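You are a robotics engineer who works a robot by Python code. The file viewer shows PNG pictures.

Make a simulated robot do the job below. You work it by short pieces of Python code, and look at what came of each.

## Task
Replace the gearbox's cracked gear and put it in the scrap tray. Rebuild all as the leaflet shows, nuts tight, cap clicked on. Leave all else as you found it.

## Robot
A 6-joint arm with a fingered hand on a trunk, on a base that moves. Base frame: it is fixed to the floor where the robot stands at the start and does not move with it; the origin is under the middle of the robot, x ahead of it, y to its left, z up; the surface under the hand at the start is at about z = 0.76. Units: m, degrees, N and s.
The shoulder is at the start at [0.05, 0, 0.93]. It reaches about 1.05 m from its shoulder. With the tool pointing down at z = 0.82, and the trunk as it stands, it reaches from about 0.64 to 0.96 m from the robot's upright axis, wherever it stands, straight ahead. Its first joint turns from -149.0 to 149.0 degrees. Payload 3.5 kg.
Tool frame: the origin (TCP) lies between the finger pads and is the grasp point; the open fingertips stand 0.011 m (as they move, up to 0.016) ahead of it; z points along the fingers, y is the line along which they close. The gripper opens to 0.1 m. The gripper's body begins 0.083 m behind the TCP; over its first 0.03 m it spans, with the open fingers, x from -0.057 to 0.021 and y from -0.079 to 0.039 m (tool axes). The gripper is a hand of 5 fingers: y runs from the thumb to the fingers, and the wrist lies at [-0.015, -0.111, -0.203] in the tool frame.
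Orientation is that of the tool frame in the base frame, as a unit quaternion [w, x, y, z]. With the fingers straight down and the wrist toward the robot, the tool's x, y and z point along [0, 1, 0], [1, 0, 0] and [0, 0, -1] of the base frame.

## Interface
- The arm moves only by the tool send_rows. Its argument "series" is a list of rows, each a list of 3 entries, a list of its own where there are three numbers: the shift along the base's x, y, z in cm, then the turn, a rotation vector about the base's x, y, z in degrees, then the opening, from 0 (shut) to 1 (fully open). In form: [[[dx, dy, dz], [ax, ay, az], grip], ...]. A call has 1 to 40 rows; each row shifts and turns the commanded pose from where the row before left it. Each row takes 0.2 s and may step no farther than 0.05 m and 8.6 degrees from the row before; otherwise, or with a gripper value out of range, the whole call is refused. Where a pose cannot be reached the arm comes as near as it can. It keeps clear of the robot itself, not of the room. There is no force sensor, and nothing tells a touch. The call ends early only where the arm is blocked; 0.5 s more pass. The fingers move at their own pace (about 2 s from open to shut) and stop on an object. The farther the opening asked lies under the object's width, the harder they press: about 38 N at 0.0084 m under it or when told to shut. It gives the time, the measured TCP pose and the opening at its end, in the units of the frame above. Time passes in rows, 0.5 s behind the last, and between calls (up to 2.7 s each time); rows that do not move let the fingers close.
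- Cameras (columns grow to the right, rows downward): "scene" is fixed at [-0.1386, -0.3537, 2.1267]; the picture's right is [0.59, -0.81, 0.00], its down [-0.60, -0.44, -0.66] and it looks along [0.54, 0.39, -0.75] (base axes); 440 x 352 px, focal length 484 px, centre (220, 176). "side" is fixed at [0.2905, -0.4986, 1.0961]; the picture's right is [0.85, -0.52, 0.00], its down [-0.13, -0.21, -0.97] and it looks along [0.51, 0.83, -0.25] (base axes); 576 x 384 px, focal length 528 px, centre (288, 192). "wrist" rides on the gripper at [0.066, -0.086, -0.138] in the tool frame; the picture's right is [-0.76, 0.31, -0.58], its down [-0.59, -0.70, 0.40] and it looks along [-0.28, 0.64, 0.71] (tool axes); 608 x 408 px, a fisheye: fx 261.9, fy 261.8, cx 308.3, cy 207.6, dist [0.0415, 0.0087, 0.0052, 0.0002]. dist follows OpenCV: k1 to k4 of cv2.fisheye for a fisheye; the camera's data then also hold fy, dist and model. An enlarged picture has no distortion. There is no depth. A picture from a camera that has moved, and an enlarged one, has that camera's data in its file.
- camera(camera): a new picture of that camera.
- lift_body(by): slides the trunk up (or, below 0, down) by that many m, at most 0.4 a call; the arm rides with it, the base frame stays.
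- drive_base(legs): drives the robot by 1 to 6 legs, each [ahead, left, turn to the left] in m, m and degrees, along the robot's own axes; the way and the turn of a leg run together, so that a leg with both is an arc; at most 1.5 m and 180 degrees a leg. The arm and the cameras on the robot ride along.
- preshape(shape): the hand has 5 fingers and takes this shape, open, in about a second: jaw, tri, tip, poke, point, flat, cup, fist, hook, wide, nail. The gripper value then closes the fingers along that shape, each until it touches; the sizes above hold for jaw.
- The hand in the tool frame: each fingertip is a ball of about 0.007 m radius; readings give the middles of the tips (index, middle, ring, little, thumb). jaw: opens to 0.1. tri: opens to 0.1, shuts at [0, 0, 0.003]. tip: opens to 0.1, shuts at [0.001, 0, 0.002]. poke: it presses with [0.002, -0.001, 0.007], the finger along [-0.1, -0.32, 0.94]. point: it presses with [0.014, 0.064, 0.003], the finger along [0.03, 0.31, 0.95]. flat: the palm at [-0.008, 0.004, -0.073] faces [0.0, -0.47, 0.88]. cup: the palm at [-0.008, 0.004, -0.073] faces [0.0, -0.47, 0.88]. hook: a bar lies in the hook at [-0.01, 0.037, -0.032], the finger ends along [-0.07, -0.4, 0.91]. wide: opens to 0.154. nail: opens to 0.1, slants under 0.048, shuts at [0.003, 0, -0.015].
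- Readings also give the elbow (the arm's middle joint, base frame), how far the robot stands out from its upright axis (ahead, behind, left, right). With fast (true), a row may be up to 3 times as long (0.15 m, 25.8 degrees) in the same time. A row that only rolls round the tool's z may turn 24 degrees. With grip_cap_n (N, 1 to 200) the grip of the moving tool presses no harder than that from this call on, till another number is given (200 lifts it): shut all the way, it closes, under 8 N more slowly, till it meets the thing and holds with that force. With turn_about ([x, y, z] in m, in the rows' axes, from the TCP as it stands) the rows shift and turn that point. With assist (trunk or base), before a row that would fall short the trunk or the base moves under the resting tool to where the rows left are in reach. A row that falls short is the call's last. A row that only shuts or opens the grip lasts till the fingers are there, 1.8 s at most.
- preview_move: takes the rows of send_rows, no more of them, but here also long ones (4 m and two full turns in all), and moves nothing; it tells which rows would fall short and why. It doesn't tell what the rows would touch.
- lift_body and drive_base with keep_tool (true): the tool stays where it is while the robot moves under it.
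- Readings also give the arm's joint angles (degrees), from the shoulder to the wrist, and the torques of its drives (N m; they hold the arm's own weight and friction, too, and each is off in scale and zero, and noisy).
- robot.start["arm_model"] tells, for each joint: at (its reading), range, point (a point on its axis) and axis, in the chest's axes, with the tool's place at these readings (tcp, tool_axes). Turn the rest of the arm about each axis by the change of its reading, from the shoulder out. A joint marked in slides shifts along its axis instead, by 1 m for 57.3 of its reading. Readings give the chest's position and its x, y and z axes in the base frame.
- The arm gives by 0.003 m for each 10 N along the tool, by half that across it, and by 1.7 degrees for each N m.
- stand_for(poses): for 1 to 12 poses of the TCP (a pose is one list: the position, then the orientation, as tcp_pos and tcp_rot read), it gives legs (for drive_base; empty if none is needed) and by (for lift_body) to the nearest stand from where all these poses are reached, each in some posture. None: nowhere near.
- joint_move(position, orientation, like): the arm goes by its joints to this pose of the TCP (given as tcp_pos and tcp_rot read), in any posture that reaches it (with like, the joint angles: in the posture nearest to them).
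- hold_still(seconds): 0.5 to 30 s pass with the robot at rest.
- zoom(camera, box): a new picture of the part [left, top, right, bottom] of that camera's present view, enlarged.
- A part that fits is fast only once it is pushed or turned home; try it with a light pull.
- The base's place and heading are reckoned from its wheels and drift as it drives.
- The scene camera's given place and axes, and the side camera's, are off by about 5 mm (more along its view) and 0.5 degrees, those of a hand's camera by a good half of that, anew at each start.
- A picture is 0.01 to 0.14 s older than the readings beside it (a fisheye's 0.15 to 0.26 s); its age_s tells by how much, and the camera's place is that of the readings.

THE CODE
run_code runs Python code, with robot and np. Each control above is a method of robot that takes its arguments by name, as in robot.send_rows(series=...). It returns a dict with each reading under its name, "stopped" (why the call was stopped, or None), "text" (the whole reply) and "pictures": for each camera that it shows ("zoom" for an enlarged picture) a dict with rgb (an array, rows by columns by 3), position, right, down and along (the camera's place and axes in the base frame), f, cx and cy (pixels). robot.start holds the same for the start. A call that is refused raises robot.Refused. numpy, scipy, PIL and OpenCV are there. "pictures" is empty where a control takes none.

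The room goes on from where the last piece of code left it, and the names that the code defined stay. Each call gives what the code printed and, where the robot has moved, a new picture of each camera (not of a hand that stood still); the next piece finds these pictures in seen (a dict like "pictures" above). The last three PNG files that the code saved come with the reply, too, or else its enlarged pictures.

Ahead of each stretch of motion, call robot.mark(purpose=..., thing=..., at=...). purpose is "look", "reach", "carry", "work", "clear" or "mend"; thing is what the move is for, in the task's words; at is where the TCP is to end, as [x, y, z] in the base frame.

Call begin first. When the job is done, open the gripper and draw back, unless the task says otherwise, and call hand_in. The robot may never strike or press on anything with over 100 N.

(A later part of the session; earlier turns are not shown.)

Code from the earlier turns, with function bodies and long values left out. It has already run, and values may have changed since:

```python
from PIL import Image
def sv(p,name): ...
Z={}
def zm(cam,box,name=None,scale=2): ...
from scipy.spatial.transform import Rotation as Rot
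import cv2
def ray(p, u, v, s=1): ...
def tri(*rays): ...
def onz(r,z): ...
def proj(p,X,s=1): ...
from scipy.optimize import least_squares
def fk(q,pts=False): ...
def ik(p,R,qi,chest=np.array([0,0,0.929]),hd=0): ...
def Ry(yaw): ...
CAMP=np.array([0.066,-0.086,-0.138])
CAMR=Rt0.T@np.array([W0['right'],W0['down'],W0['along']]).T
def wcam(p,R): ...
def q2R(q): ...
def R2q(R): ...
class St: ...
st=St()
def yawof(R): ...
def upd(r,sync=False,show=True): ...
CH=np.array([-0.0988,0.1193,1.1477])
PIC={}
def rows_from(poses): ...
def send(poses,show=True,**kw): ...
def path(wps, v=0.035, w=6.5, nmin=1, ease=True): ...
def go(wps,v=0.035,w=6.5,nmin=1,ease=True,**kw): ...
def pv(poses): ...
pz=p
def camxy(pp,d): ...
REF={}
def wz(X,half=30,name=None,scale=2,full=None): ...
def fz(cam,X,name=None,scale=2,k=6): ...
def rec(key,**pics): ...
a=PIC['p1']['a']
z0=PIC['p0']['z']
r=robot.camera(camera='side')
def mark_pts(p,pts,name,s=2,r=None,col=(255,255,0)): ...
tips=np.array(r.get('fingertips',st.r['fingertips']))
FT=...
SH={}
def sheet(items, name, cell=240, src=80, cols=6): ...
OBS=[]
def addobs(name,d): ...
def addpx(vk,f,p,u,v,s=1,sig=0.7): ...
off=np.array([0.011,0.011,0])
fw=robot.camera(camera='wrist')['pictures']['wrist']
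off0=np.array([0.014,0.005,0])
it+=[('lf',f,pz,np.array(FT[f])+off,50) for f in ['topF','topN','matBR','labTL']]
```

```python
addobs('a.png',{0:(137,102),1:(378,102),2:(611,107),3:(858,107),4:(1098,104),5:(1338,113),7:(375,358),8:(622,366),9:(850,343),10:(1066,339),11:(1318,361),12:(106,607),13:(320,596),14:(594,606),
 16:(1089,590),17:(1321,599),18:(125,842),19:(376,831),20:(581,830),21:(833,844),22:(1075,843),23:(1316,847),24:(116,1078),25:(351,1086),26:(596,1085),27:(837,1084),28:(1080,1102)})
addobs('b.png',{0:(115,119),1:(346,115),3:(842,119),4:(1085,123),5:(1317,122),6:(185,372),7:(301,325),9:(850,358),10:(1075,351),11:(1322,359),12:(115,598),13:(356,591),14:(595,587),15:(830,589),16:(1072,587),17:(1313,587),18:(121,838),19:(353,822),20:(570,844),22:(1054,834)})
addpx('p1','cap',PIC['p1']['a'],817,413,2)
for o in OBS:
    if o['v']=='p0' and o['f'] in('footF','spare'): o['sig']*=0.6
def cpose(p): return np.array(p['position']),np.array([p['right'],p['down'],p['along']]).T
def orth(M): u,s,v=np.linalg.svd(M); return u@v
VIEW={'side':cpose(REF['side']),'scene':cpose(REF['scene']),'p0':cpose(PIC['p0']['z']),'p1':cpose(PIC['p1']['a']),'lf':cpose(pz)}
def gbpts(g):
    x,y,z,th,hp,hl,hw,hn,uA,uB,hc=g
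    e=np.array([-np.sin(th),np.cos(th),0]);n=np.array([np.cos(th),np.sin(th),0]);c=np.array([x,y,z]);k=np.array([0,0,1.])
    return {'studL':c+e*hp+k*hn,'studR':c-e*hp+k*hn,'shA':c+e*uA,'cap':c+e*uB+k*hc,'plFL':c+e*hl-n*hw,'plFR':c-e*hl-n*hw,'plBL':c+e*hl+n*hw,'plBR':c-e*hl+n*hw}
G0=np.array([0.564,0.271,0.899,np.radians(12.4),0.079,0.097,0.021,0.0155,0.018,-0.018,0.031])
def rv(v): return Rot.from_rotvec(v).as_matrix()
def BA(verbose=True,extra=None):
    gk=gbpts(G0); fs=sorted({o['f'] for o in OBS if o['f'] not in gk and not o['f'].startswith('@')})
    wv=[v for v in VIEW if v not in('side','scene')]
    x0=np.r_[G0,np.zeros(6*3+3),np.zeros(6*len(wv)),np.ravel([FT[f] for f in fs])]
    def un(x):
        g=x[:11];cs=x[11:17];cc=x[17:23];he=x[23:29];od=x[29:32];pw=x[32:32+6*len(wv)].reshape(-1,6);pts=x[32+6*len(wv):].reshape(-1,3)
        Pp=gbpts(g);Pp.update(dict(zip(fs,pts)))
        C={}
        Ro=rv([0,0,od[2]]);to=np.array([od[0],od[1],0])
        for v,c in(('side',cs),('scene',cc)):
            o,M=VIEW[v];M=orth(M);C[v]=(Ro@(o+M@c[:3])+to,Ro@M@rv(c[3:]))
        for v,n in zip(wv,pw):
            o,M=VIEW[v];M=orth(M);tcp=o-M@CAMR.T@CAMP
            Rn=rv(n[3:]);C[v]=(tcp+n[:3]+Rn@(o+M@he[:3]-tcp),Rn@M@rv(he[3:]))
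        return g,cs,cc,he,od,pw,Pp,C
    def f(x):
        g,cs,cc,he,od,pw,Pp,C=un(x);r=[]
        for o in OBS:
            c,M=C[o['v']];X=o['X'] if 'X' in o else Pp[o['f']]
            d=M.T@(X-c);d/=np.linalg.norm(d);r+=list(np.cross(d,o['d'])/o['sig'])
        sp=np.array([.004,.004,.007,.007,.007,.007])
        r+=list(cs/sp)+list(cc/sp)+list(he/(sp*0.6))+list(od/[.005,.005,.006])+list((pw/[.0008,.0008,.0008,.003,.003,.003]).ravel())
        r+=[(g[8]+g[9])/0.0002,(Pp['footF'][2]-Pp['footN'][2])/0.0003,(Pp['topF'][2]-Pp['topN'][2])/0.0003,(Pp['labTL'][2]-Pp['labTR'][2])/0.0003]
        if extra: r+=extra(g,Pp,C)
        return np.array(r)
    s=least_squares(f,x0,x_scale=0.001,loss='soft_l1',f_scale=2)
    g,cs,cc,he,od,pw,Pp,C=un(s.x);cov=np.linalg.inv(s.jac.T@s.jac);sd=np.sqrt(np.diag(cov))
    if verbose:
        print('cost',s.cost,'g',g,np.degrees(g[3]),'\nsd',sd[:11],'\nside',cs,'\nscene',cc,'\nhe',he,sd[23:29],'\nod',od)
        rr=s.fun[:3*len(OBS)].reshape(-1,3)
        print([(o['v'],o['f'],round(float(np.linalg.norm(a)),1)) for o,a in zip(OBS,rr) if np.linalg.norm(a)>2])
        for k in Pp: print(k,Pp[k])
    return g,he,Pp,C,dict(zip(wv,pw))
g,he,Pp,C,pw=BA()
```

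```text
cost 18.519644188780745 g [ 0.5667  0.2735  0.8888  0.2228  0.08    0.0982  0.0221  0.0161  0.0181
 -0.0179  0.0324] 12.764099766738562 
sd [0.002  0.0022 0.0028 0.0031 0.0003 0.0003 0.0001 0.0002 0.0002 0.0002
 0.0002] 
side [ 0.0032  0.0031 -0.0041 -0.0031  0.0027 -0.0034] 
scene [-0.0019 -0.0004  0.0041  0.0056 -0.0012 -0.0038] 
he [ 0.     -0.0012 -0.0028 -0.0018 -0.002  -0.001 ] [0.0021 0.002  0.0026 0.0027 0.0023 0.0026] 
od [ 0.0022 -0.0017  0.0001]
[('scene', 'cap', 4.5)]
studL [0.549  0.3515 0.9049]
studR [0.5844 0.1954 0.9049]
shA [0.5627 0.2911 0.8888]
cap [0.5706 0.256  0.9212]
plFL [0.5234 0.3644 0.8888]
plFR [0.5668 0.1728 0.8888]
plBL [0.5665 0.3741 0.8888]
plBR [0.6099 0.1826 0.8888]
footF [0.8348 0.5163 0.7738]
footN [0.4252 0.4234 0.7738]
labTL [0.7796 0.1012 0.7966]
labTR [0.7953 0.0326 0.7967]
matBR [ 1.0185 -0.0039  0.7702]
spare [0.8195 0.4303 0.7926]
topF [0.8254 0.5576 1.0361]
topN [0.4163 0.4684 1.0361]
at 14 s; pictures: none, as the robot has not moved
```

```python
def fix(p):
    p=dict(p)
    if p.get('fixed'): return p
    o,M=cpose(p)
    for v in('side','scene'):
        if np.linalg.norm(o-VIEW[v][0])<1e-3:
            p['position']=C[v][0];p['right'],p['down'],p['along']=C[v][1].T;p['fixed']=v;return p
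    M=orth(M);p['position']=o+M@he[:3];p['right'],p['down'],p['along']=(M@rv(he[3:])).T;p['fixed']='wrist';return p
def circ(c,r,n=48,R=np.eye(3),ph=0): 
    t=np.linspace(0,2*np.pi,n+1)+ph; return np.array(c)+(R@np.array([r*np.cos(t),r*np.sin(t),0*t])).T
def draw(p,curves,name=None,s=2,pts=(),balls=(),crop=None):
    p=fix(p);im=cv2.resize(p['rgb'],None,fx=s,fy=s,interpolation=cv2.INTER_CUBIC)
    for cv in curves:
        u=np.array([proj(p,X,s) for X in cv]);cv2.polylines(im,[(u*16).astype(np.int32)],False,(255,255,0),1,cv2.LINE_AA,4)
    for X in pts:
        u=proj(p,X,s);cv2.drawMarker(im,(int(round(u[0])),int(round(u[1]))),(255,0,255),cv2.MARKER_CROSS,12,1)
    for X in balls:
        u=proj(p,X,s);rr=p['f']*s*0.007/((np.array(X)-p['position'])@p['along']);cv2.circle(im,(int(u[0]*16),int(u[1]*16)),int(rr*16),(0,255,255),1,cv2.LINE_AA,4)
    if crop: im=im[crop[1]:crop[3],crop[0]:crop[2]]
    if name: Image.fromarray(im).save(name)
    return im
def tipsw(): return [st.mp+st.mR@np.array(t) for t in st.r['fingertips']]
draw(PIC['p1']['s'],[],'a.png',balls=tipsw(),crop=(0,0,1152,520))
def axes():
    global E,N,CG,SA,SB,PL,PR,TH
    TH=np.degrees(g[3]);E=np.array([-np.sin(g[3]),np.cos(g[3]),0]);N=np.array([np.cos(g[3]),np.sin(g[3]),0]);CG=np.array([g[0],g[1],0])
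    SA=CG+0.018*E;SB=CG-0.018*E;PL=CG+0.08*E;PR=CG-0.08*E
axes()
K=np.array([0,0,1.])
def zat(p,u,v,axis,r,s=2):
    o,d=ray(fix(p),u,v,s);a=o[:2]-axis[:2];A=d[:2]@d[:2];B=a@d[:2];D=B*B-A*(a@a-r*r)
    t=(-B-np.sqrt(max(D,0)))/A;return (o+t*d)[2]
def rad(p,u1,u2,v,axis,s=2):
    out=[]
    for u in(u1,u2):
        o,d=ray(fix(p),u,v,s);n=np.array([d[1],-d[0]]);n/=np.linalg.norm(n);out.append((o[:2]-axis[:2])@n)
    return np.round(np.array(out)*1000,1)
T,Lo=REF['s_top'],REF['s_low']
print('cap',rad(T,546,720,180,SB),'pulley',rad(T,454,816,265,SB),'groove',rad(T,476,798,320,SB),'nutR',rad(T,791,1054,380,PR),'neck',rad(T,853,999,465,PR),'nutL',rad(T,126,362,170,PL))
print('green',rad(T,454,852,660,SB),'gpin',rad(T,538,762,600,SB),'tan',rad(Lo,447,872,390,SB),'tpin',rad(Lo,560,757,340,SB),'postR',rad(Lo,877,1003,450,PR),'postL',rad(T,205,322,430,PL))
print('cap z',zat(T,634,152,SB,.011),zat(T,634,254,SB,.011))
print('pulley z',[round(zat(T,640,v,SB,.0225),4) for v in(288,314,380,405)])
print('nut z',[round(zat(T,922,v,PR,.0155),4) for v in(373,456)],zat(T,925,481,PR,.009))
print('yellow',zat(T,627,578,SB,.0225),'green',[round(zat(T,640,v,SB,.0252),4) for v in(677,749)],'tan',[round(zat(Lo,657,v,SB,.027),4) for v in(426,497)],'base',zat(Lo,944,624,PR,.0075))
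print('orange',[round(zat(T,431,v,SA,.0235),4) for v in(535,604)],'blue',[round(zat(Lo,444,v,SA,.026),4) for v in(281,350)])
sp=Pp['spare'];Q=REF['s_sp']
print('spare',rad(Q,419,734,410,sp),rad(Q,505,649,340,sp),rad(Q,553,600,318,sp),[round(zat(Q,574,v,sp,.027),4) for v in(430,483)],[round(zat(Q,578,v,sp,.0125),4) for v in(338,402)])
```

```text
cap [-10.9  11.1] pulley [-22.9  22.8] groove [-20.5  20.2] nutR [-15.8  16. ] neck [-8.7  9. ] nutL [-16.   15.9]
green [-25.7  25.5] gpin [-14.6  14.1] tan [-27.6  27.3] tpin [-12.8  12.6] postR [-7.7  7.9] postL [-7.6  8.3]
cap z 0.9205027304421596 0.9072475284658832
pulley z [np.float64(0.9055), np.float64(0.9022), np.float64(0.8936), np.float64(0.8904)]
nut z [np.float64(0.9044), np.float64(0.8941)] 0.8891700626232937
yellow 0.8677192863832663 green [np.float64(0.8554), np.float64(0.8458)] tan [np.float64(0.8333), np.float64(0.8237)] base 0.8160126967620549
orange [np.float64(0.8661), np.float64(0.8567)] blue [np.float64(0.8442), np.float64(0.8347)]
spare [-28.   27.7] [-12.7  12.7] [-4.2  4.1] [np.float64(0.7801), np.float64(0.7705)] [np.float64(0.7924), np.float64(0.7808)]
at 14 s; pictures: a.png
```

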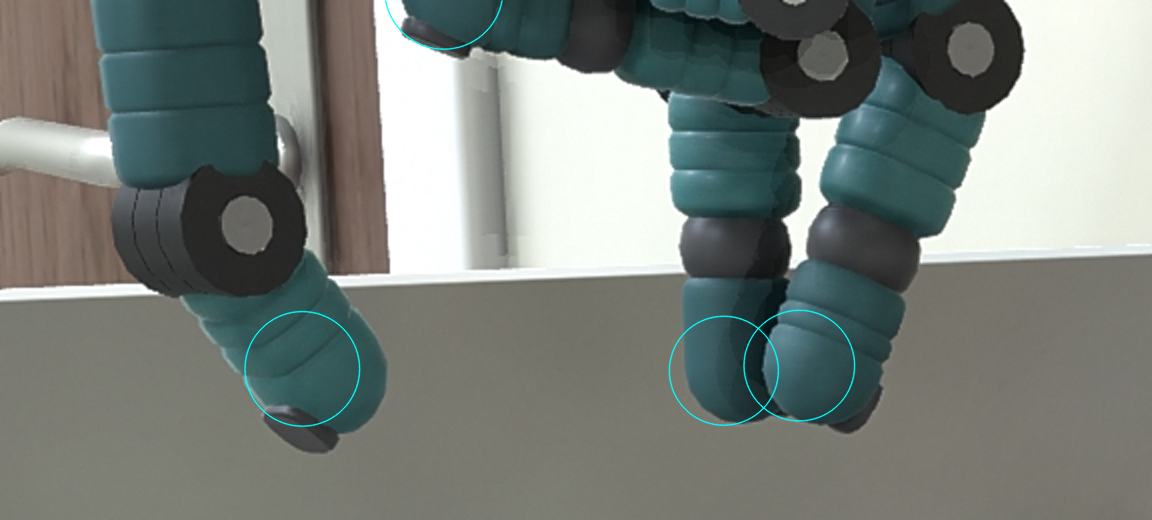

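```python
def addtip(vk,p,u,v,X,s=2,mm=0.6):
    addpx(vk,'@tip',p,u,v,s); OBS[-1]['X']=np.array(X); OBS[-1]['sig']=mm*1e-3/np.linalg.norm(np.array(X)-p['position'])
tw=tipsw()
for (u,v),i in [((325,374),4),((738,368),0),((822,368),1)]: addtip('side',PIC['p1']['s'],u,v,tw[i],mm=1.0)
for (u,v),i in [((950,540),4),((1082,57),0),((1183,115),1)]: addtip('p1',PIC['p1']['a'],u,v,tw[i],mm=1.0)
g,he,Pp,C,pw=BA();axes()
print(SA,SB,PL,PR,TH)
def tcp_for(c,z,yaw,off=(0,0.001)):
    R=Ry(yaw); return np.array([c[0],c[1],z])-R@np.array([off[0],off[1],0]),R
p,R=tcp_for(SB,0.945,TH)
r=go([(p+[0,0,0.03],R,0.52),(p,R,0.5)],v=0.03)
print(r['fingertips'])
def look(key,X=None,half=55,side=True,scene=False,curves=(),pts=()):
    X=st.mp if X is None else X
    fw=robot.camera(camera='wrist')['pictures']['wrist']
    d=dict(full=fw,w=wz(X,half,full=fw))
    if side: d['s']=fz('side',X)
    if scene: d['c']=fz('scene',X)
    rec(key,**d);tw=tipsw();b=[tw[0],tw[1],tw[4]]
    draw(d['w'],curves,'a.png',balls=b,pts=pts,s=1.5)
    if side: draw(d['s'],curves,'b.png',balls=b,pts=pts,s=1.5)
    if scene: draw(d['c'],curves,'c.png',balls=b,pts=pts)
look('p2',SB+K*0.925+E*0.02,80,curves=[circ(SB+K*(g[2]+g[10]),0.011),circ(PL+K*(g[2]+g[7]),0.016),circ(PR+K*(g[2]+g[7]),0.016),circ(SA+K*g[2],0.004)])
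```

```text
cost 31.46405847322875 g [ 0.5652  0.2767  0.8886  0.2229  0.08    0.0982  0.0221  0.0161  0.0181
 -0.0179  0.0324] 12.768572420678666 
sd [0.0006 0.0008 0.0007 0.0031 0.0003 0.0003 0.0001 0.0002 0.0002 0.0002
 0.0002] 
side [ 0.0023  0.0031 -0.0028 -0.0031  0.0025 -0.0033] 
scene [-0.0024 -0.0004  0.0048  0.0058 -0.0017 -0.0038] 
he [-0.0027 -0.0019 -0.0039 -0.0021 -0.0026 -0.0009] [0.001  0.0011 0.0011 0.0026 0.0024 0.0026] 
od [0.0011 0.0002 0.0002]
[('scene', 'cap', 4.5), ('p1', '@tip', 5.2), ('p1', '@tip', 2.2)]
studL [0.5475 0.3548 0.9047]
studR [0.5829 0.1987 0.9047]
shA [0.5612 0.2944 0.8886]
cap [0.5692 0.2593 0.921 ]
plFL [0.522  0.3676 0.8886]
plFR [0.5654 0.1761 0.8886]
plBL [0.565  0.3774 0.8886]
plBR [0.6084 0.1858 0.8886]
footF [0.8333 0.5198 0.7735]
footN [0.4238 0.4267 0.7736]
labTL [0.7782 0.1046 0.7963]
labTR [0.7938 0.036  0.7964]
matBR [ 1.0171 -0.0004  0.7698]
spare [0.818  0.4337 0.7924]
topF [0.824  0.561  1.0358]
topN [0.4149 0.472  1.0358]
[0.5612 0.2943 0.    ] [0.5692 0.2592 0.    ] [0.5475 0.3547 0.    ] [0.5829 0.1987 0.    ] 12.768572420678666
t 15.4 stopped None tcp [0.5671 0.2582 0.9451] yaw 12.8 z [-0.0037 -0.0047 -1.    ] w 0.0516 | err mm [-1.1 -0.7  0.1] rot [-0.27  0.21 -0.02] 
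   tq [0.68, 13.39, 1.17, -1.71, 0.08, 0.87, 0.01] q [-11.4, 90.1, 0.0, 2.4, 1.0, -53.3, -1.9]
[[0.0084, 0.032, 0.0035], [-0.0095, 0.032, 0.0031], [-0.0241, -0.0166, -0.0408], [-0.0331, -0.0161, -0.0493], [-0.0011, -0.0328, 0.0027]]
at 15 s; pictures: scene, wrist, side, a.png, b.png
```

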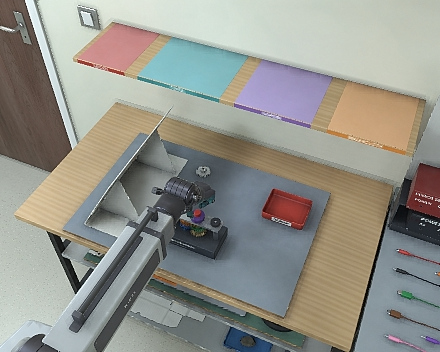

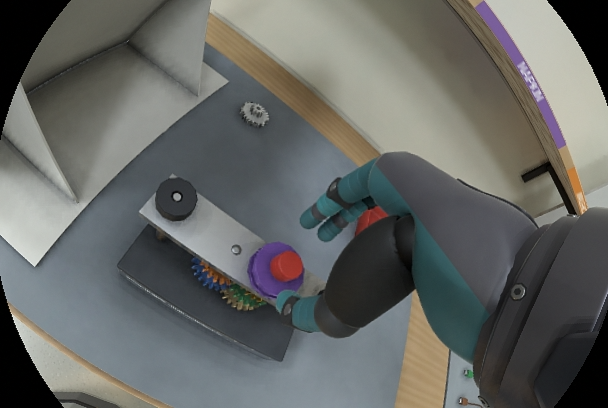

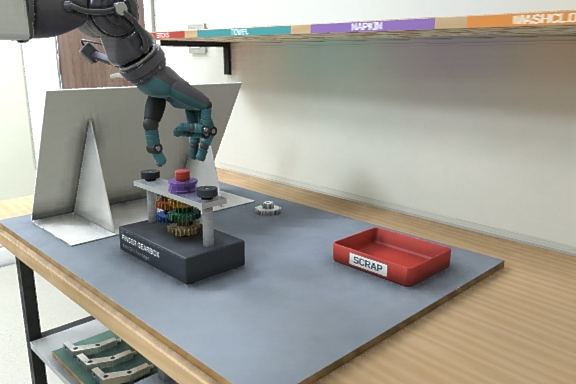

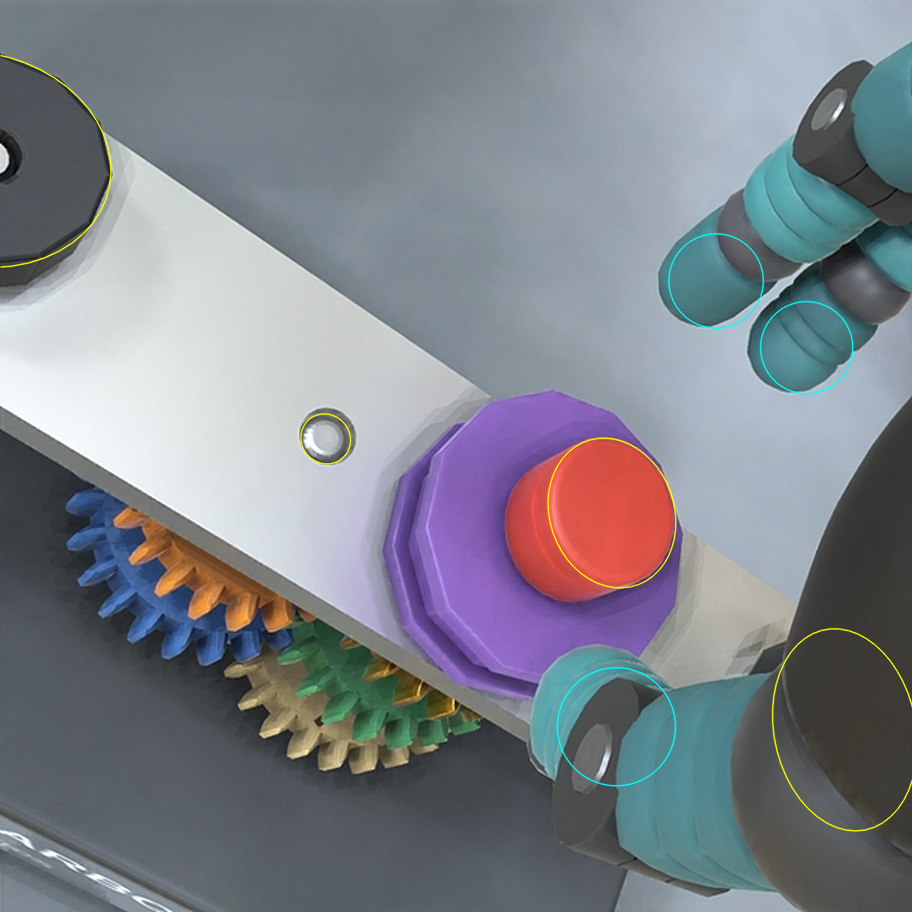

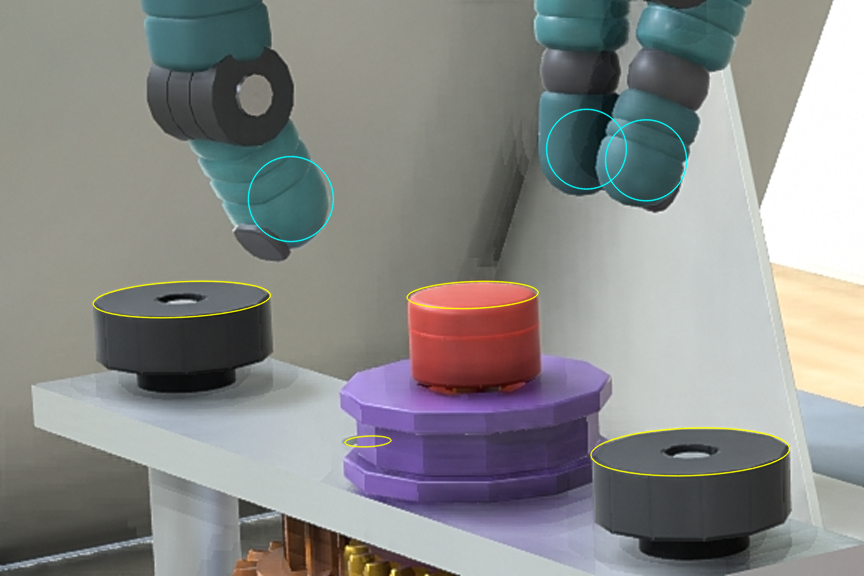

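```python
OBS[:]=[o for o in OBS if o['f']!='@tip']
tw=tipsw();d=PIC['p2'];VIEW['p2']=cpose(d['w'])
for (u,v),i in [((284,202),4),((579,155),0),((638,165),1)]: addtip('side',d['s'],u,v,tw[i],1.5,mm=0.9)
for (u,v),i in [((707,279),0),((795,346),1)]: addtip('p2',d['w'],u,v,tw[i],1.5,mm=0.5)
addpx('p2','shA',d['w'],328,436,1.5);addpx('p2','cap',d['w'],613,511,1.5,sig=1.2)
addpx('p2','plBL',d['full'],174,175,sig=0.7);addpx('p2','footF',d['full'],228.5,81,sig=0.7);addpx('p2','footN',d['full'],35,266,sig=0.7)
g,he,Pp,C,pw=BA();axes()
p,R=tcp_for(SB,0.9195,TH)
print(p)
r=go([(p,R,0.38)],v=0.009)
print(r['fingertips'])
look('p3',SB+K*0.915,50,curves=[circ(SB+K*(g[2]+g[10]),0.011)])
```

```text
cost 23.914538126546752 g [ 0.5659  0.2755  0.8894  0.2225  0.0801  0.0983  0.0221  0.0161  0.0181
 -0.0179  0.0323] 12.746207316214287 
sd [0.0004 0.0004 0.0005 0.003  0.0003 0.0003 0.0001 0.0002 0.0001 0.0002
 0.0002] 
side [ 0.0027  0.0025 -0.0037 -0.0029  0.0027 -0.0034] 
scene [-0.0022 -0.0005  0.003   0.0062 -0.0015 -0.0037] 
he [-0.0012 -0.002  -0.0047 -0.0023 -0.002  -0.0011] [0.0008 0.0009 0.0011 0.0025 0.0022 0.0024] 
od [ 0.0013 -0.0007 -0.    ]
[('scene', 'cap', 4.6), ('p2', 'plBL', 2.1)]
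studL [0.5482 0.3536 0.9055]
studR [0.5836 0.1973 0.9055]
shA [0.5619 0.2931 0.8894]
cap [0.5699 0.258  0.9217]
plFL [0.5227 0.3664 0.8894]
plFR [0.566  0.1747 0.8894]
plBL [0.5658 0.3762 0.8894]
plBR [0.6092 0.1845 0.8894]
footF [0.8344 0.5187 0.7743]
footN [0.4245 0.4256 0.7743]
labTL [0.7791 0.1031 0.7971]
labTR [0.7947 0.0345 0.7971]
matBR [ 1.0181 -0.002   0.7706]
spare [0.8191 0.4326 0.7932]
topF [0.825  0.5598 1.0368]
topN [0.4153 0.4692 1.0368]
[0.5689 0.2577 0.9195]
t 17.3 stopped None tcp [0.5696 0.2563 0.92  ] yaw 12.8 z [-0.0037 -0.0047 -1.    ] w 0.0385 | err mm [ 0.7 -1.4  0.5] rot [-0.27  0.21  0.01] 
   tq [0.99, 12.68, 1.17, -2.83, 0.16, 1.03, 0.03] q [-11.0, 87.2, 0.0, 2.5, 1.3, -50.5, -2.4]
[[0.0091, 0.0262, 0.0046], [-0.0089, 0.0256, 0.003], [-0.0241, -0.0166, -0.0408], [-0.0331, -0.0161, -0.0493], [-0.0005, -0.0266, 0.0028]]
at 17 s; pictures: scene, wrist, side, a.png, b.png
```

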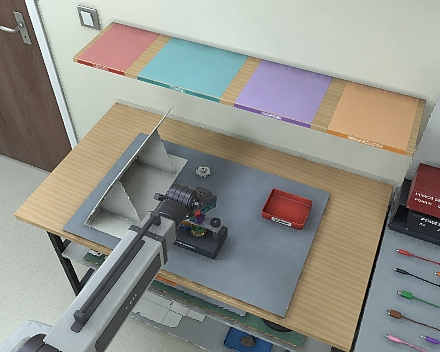

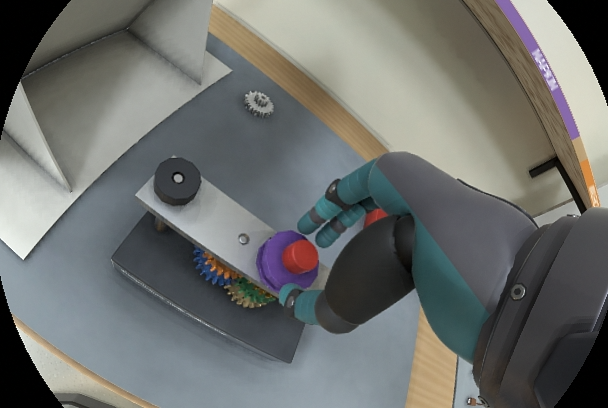

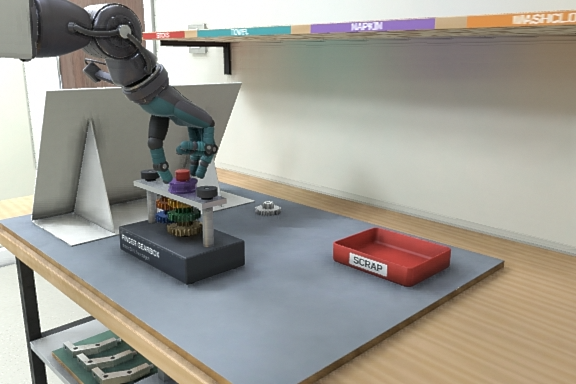

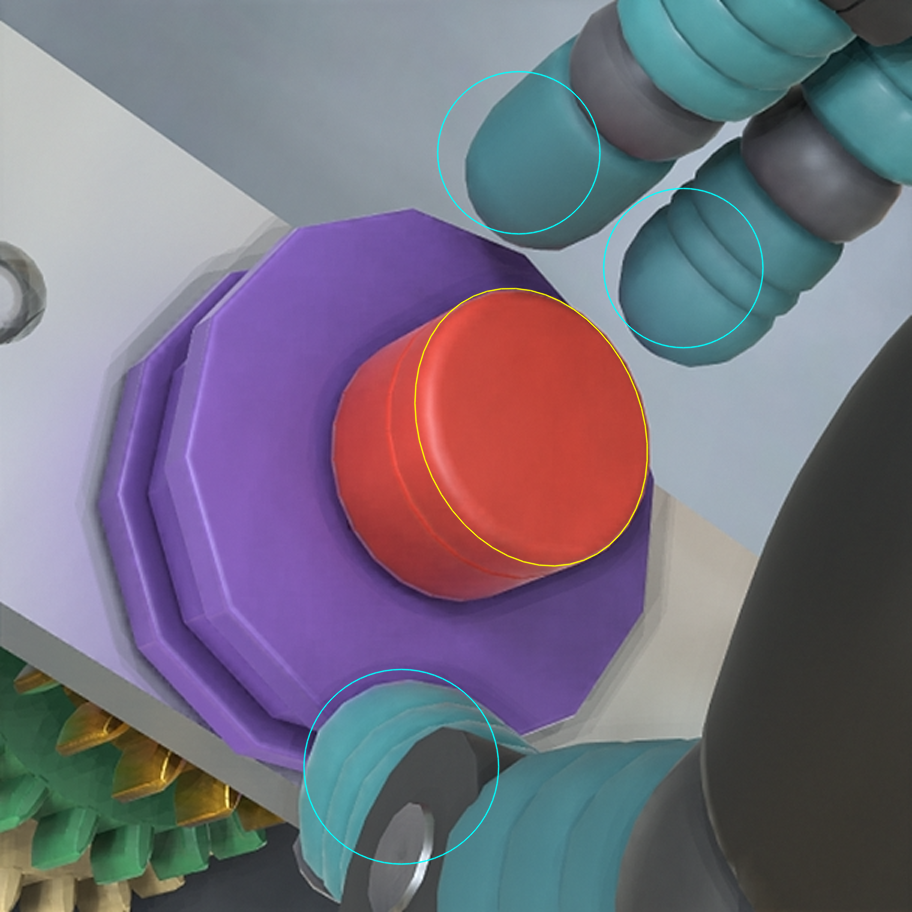

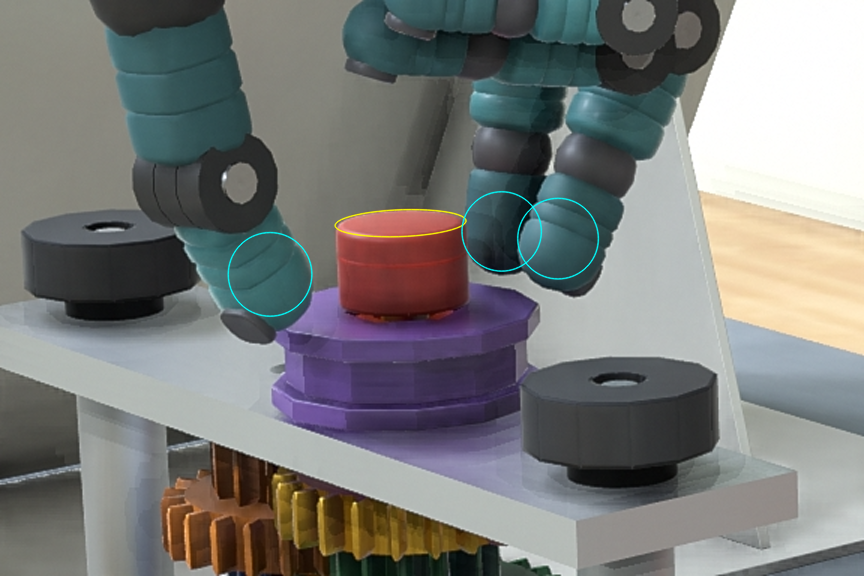

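```python
def grip(gv,n=1,**kw): return send([(st.p,st.R,gv)]*n,**kw)
r=send([(st.p+K*0.001,st.R,0.3),(st.p+K*0.001,st.R,0.0)],grip_cap_n=25)
print(r['fingertips'])
look('cap_g',SB+K*0.915,50,curves=[circ(SB+K*(g[2]+g[10]),0.011)])
```

```text
t 19.0 stopped None tcp [0.5682 0.2554 0.9196] yaw 12.8 z [-0.0037 -0.0047 -1.    ] w 0.016 | err mm [-0.7 -2.3 -0.9] rot [-0.27  0.21  0.01] 
   tq [-0.67, 14.41, 1.39, -2.35, 0.43, 1.59, 0.05] q [-11.0, 87.3, 0.0, 2.4, 1.3, -50.6, -2.4]
[[0.0078, 0.0175, 0.0035], [-0.0086, 0.0107, 0.003], [-0.0228, -0.0184, -0.0428], [-0.0326, -0.0171, -0.0511], [0.0005, -0.013, 0.002]]
at 19 s; pictures: scene, wrist, side, a.png, b.png
```

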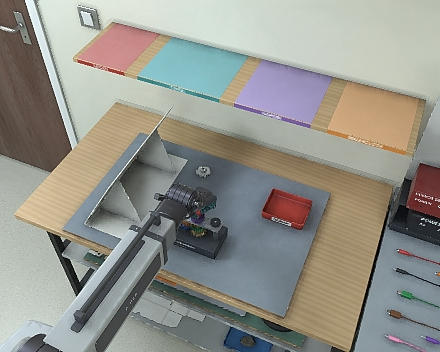

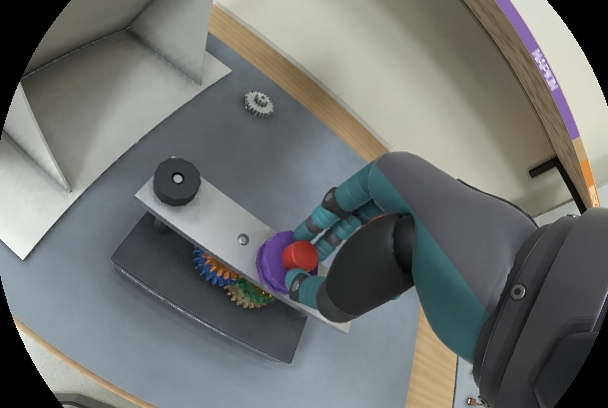

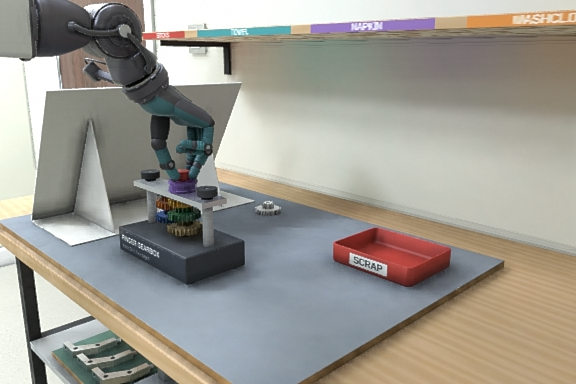

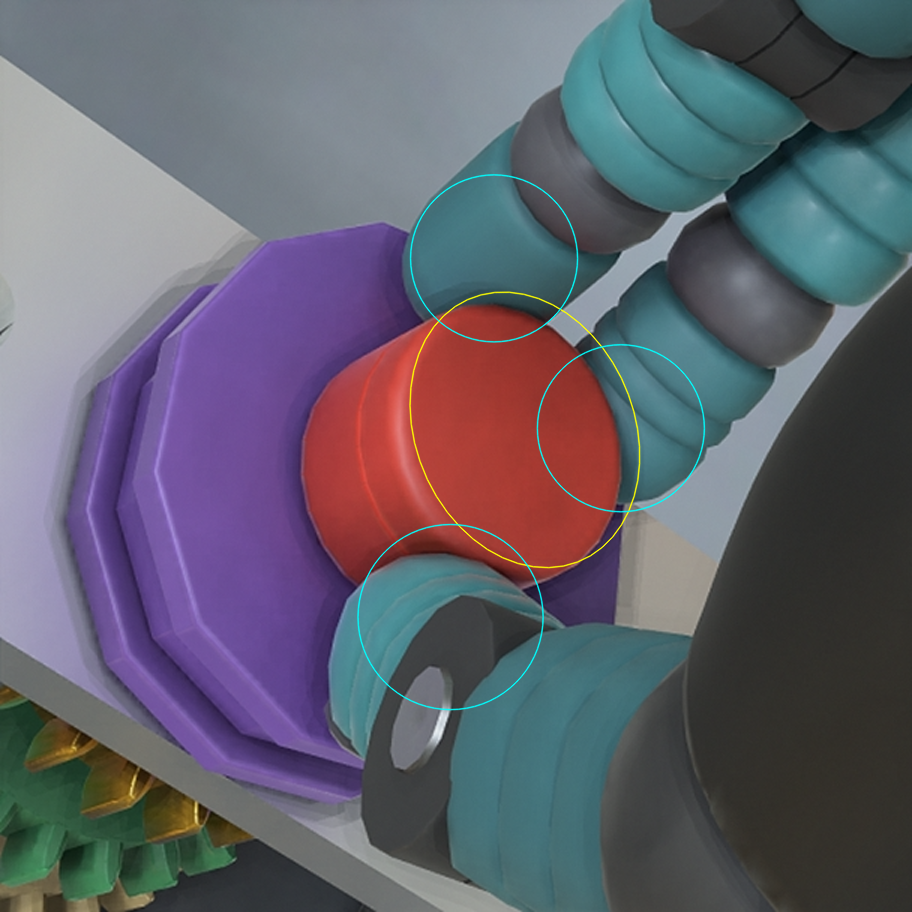

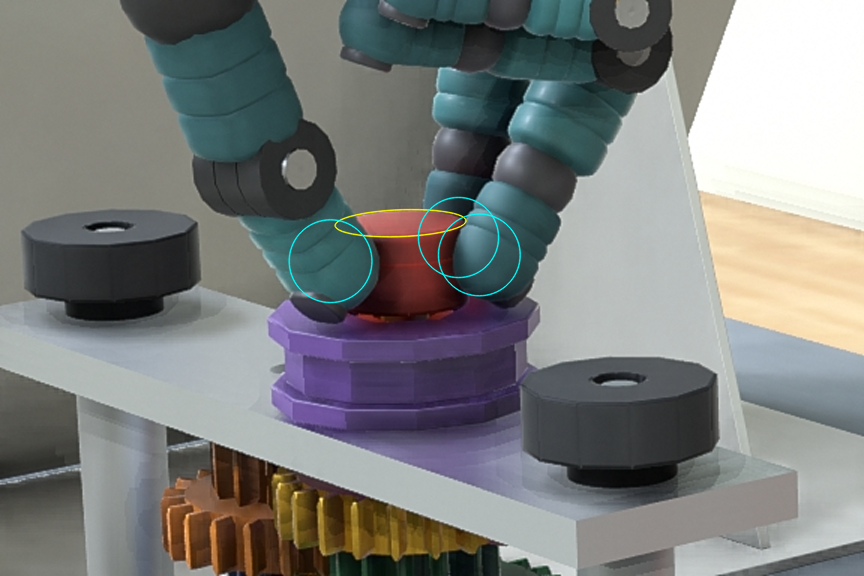

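```python
robot.mark(purpose='work',thing='cap',at=list(st.p+K*0.028))
CAPG=dict(p=st.p.copy(),R=st.R.copy())
p0=st.p.copy()
r=send([(p0+K*z,st.R,0.0) for z in(0.002,0.004,0.007,0.010,0.014,0.02,0.028)])
print(r['fingertips'])
look('cap_up',SB+K*0.925,55,curves=[circ(SB+K*0.916,0.0035)])
```

```text
t 20.9 stopped None tcp [0.5682 0.2568 0.9475] yaw 12.8 z [-0.0037 -0.0047 -1.    ] w 0.0109 | err mm [-0.7 -0.9 -1. ] rot [-0.27  0.21  0.01] 
   tq [0.81, 12.63, 1.16, -1.67, 0.12, 0.96, 0.0] q [-11.1, 90.4, 0.0, 2.4, 1.2, -53.7, -2.2]
[[0.0088, 0.021, 0.0044], [-0.0093, 0.0018, 0.0001], [-0.0243, -0.0192, -0.0547], [-0.0324, -0.0175, -0.0628], [-0.0001, -0.009, -0.0003]]
at 21 s; pictures: scene, wrist, side, a.png, b.png
```

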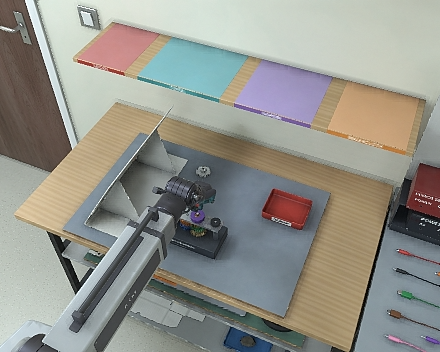

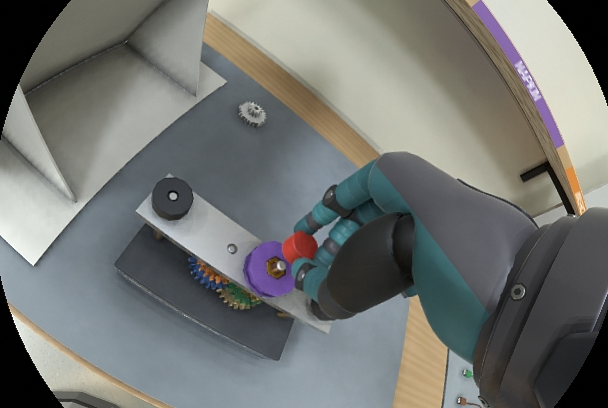

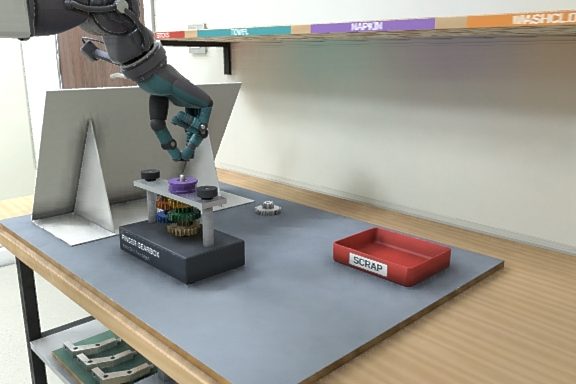

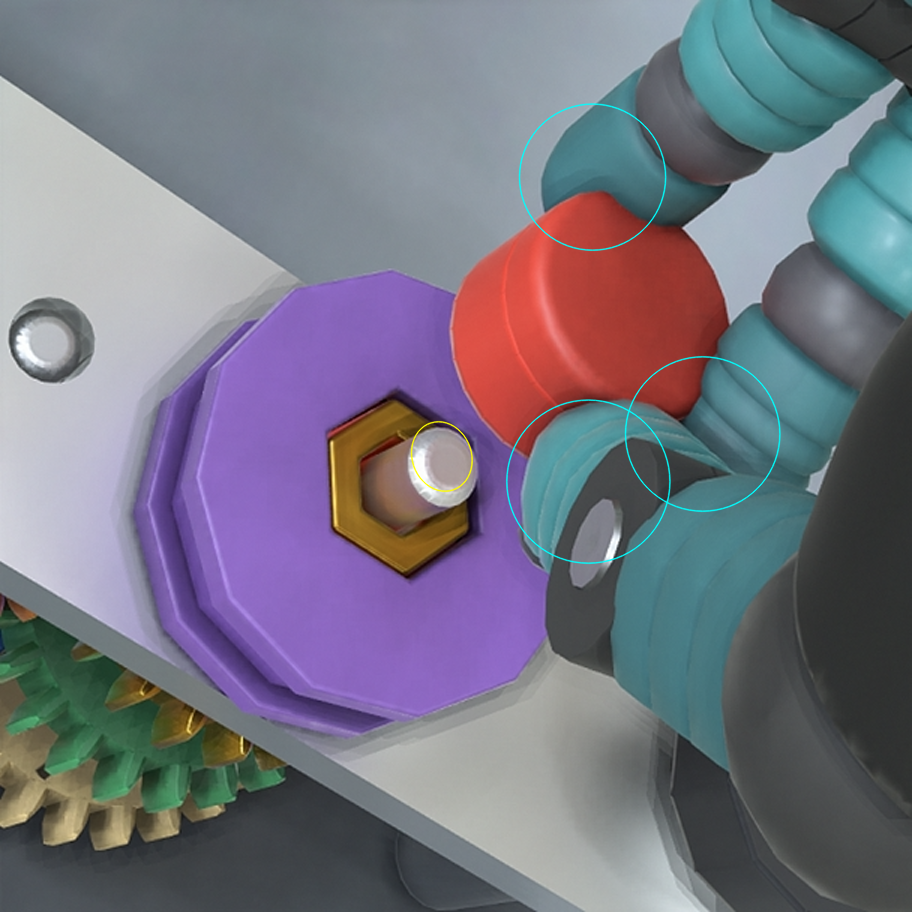

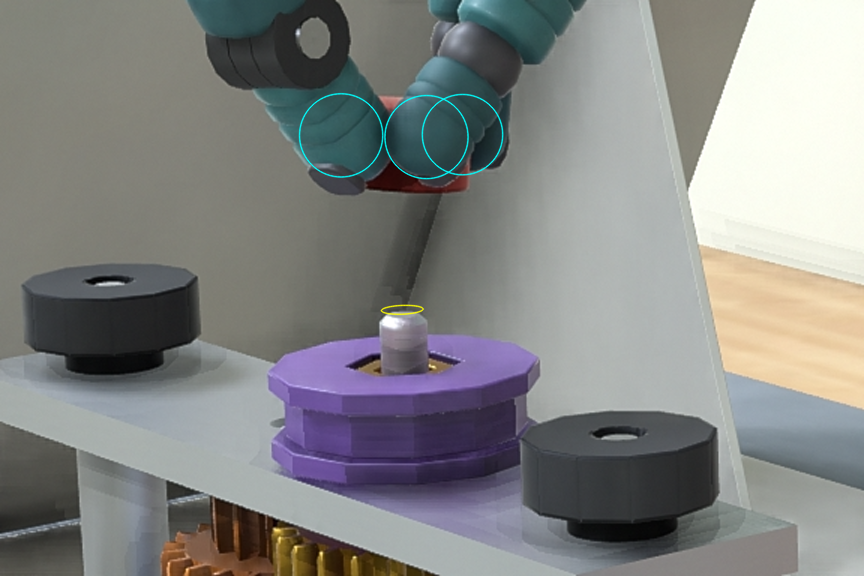

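```python
d=PIC['cap_up']
capc=st.mp+st.mR@np.array([0.006,0.005,0])
print('cap bottom',zat(d['s'],420,192,capc,0.011,1.5),'shaft top',zat(d['s'],403,318,SB,0.003,1.5),'shaft r',rad(d['s'],379,428,340,SB,1.5))
ZM=0.7712
def spot(e,n): return CG+E*e+N*n
def radial(p): return np.degrees(np.arctan2(p[1]-CH[1],p[0]-CH[0]))
c=spot(-0.175,0.0); print(c,radial(c))
p,R=tcp_for(c,ZM+0.0135+0.002,5,(0.006,0.005))
robot.mark(purpose='carry',thing='cap',at=list(p))
ps=path([(spot(-0.09,0)+K*0.955,Ry(9),0),(p+K*0.11+E*0.005,R,0),(p+K*0.03,R,0),(p,R,0)],v=0.03)
pv(ps); r=send(ps); print(r['fingertips'])
look('cap_dn',c+K*0.78,50,curves=[circ(c+K*ZM,0.011)])
```

```text
cap bottom 0.9371224062122412 shaft top 0.9151347414866822 shaft r [-4.1  4.2]
[0.6045 0.1048 0.    ] -1.183666996800597
every row is in reach
fingertips at the last pose, as now bent (base frame): [[0.62, 0.109, 0.783], [0.603, 0.089, 0.787], [0.584, 0.073, 0.842], [0.586, 0.065, 0.85], [0.592, 0.097, 0.787]]
t 23.8 stopped None tcp [0.6003 0.0972 0.7862] yaw 5.1 z [ 0.0027  0.003  -1.    ] w 0.0 | err mm [ 0.2 -1.2 -0.5] rot [ 0.17 -0.15  0.11] 
   tq [0.99, 13.84, 1.2, -8.51, 0.13, 0.88, 0.03] q [4.8, 73.7, 0.0, 4.8, 10.1, -37.5, -16.0]
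[[0.005, 0.0088, 0.0017], [-0.0095, -0.0034, 0.0009], [-0.024, -0.0177, -0.0443], [-0.0322, -0.0161, -0.0531], [0.0019, 0.0009, 0.0005]]
at 24 s; pictures: scene, wrist, side, a.png, b.png
```

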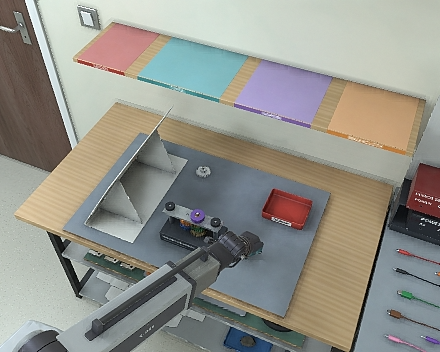

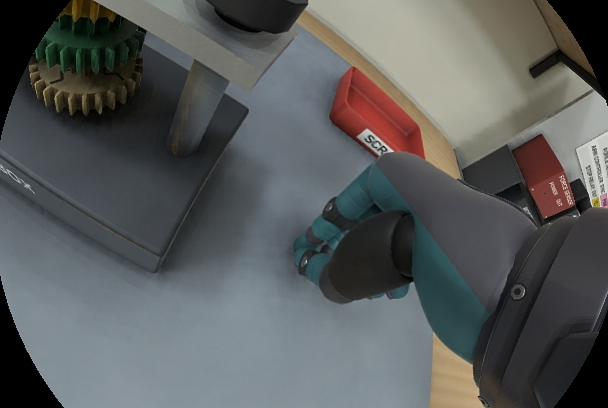

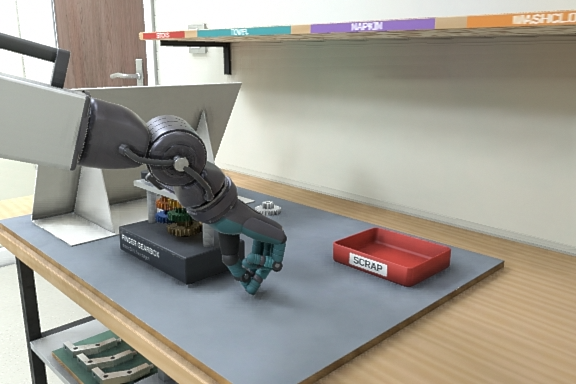

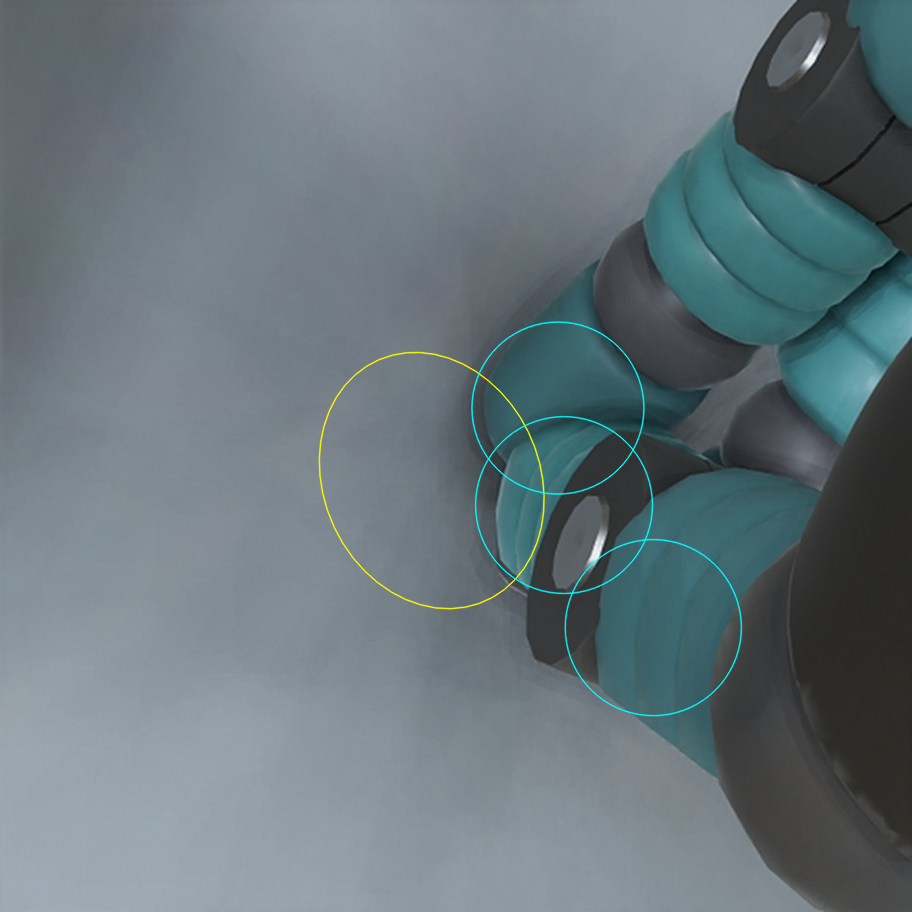

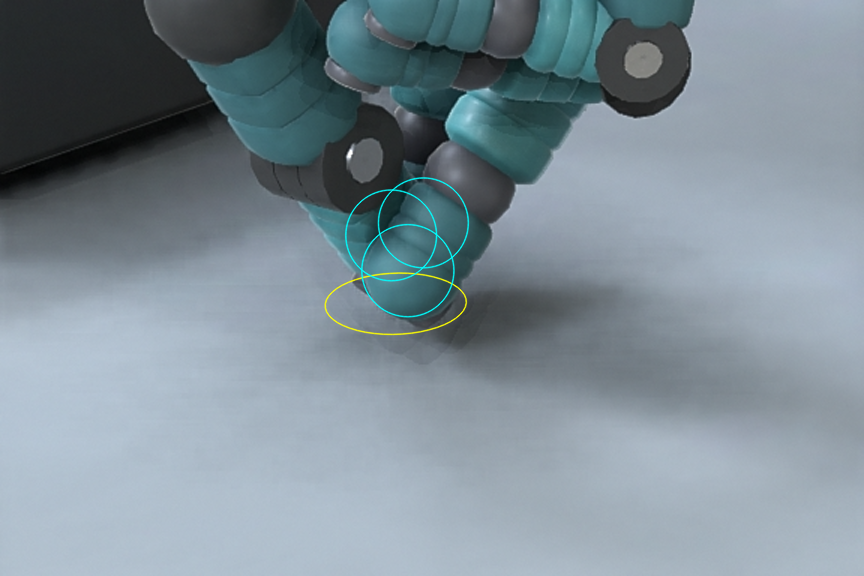

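```python
zm('scene',[60,110,240,270],'a.png',3)
zm('side',[0,130,288,322],'b.png',2)
zm('scene',[0,176,220,352],'c.png',3)
```

```text
at 24 s; pictures: a.png, b.png, c.png
```

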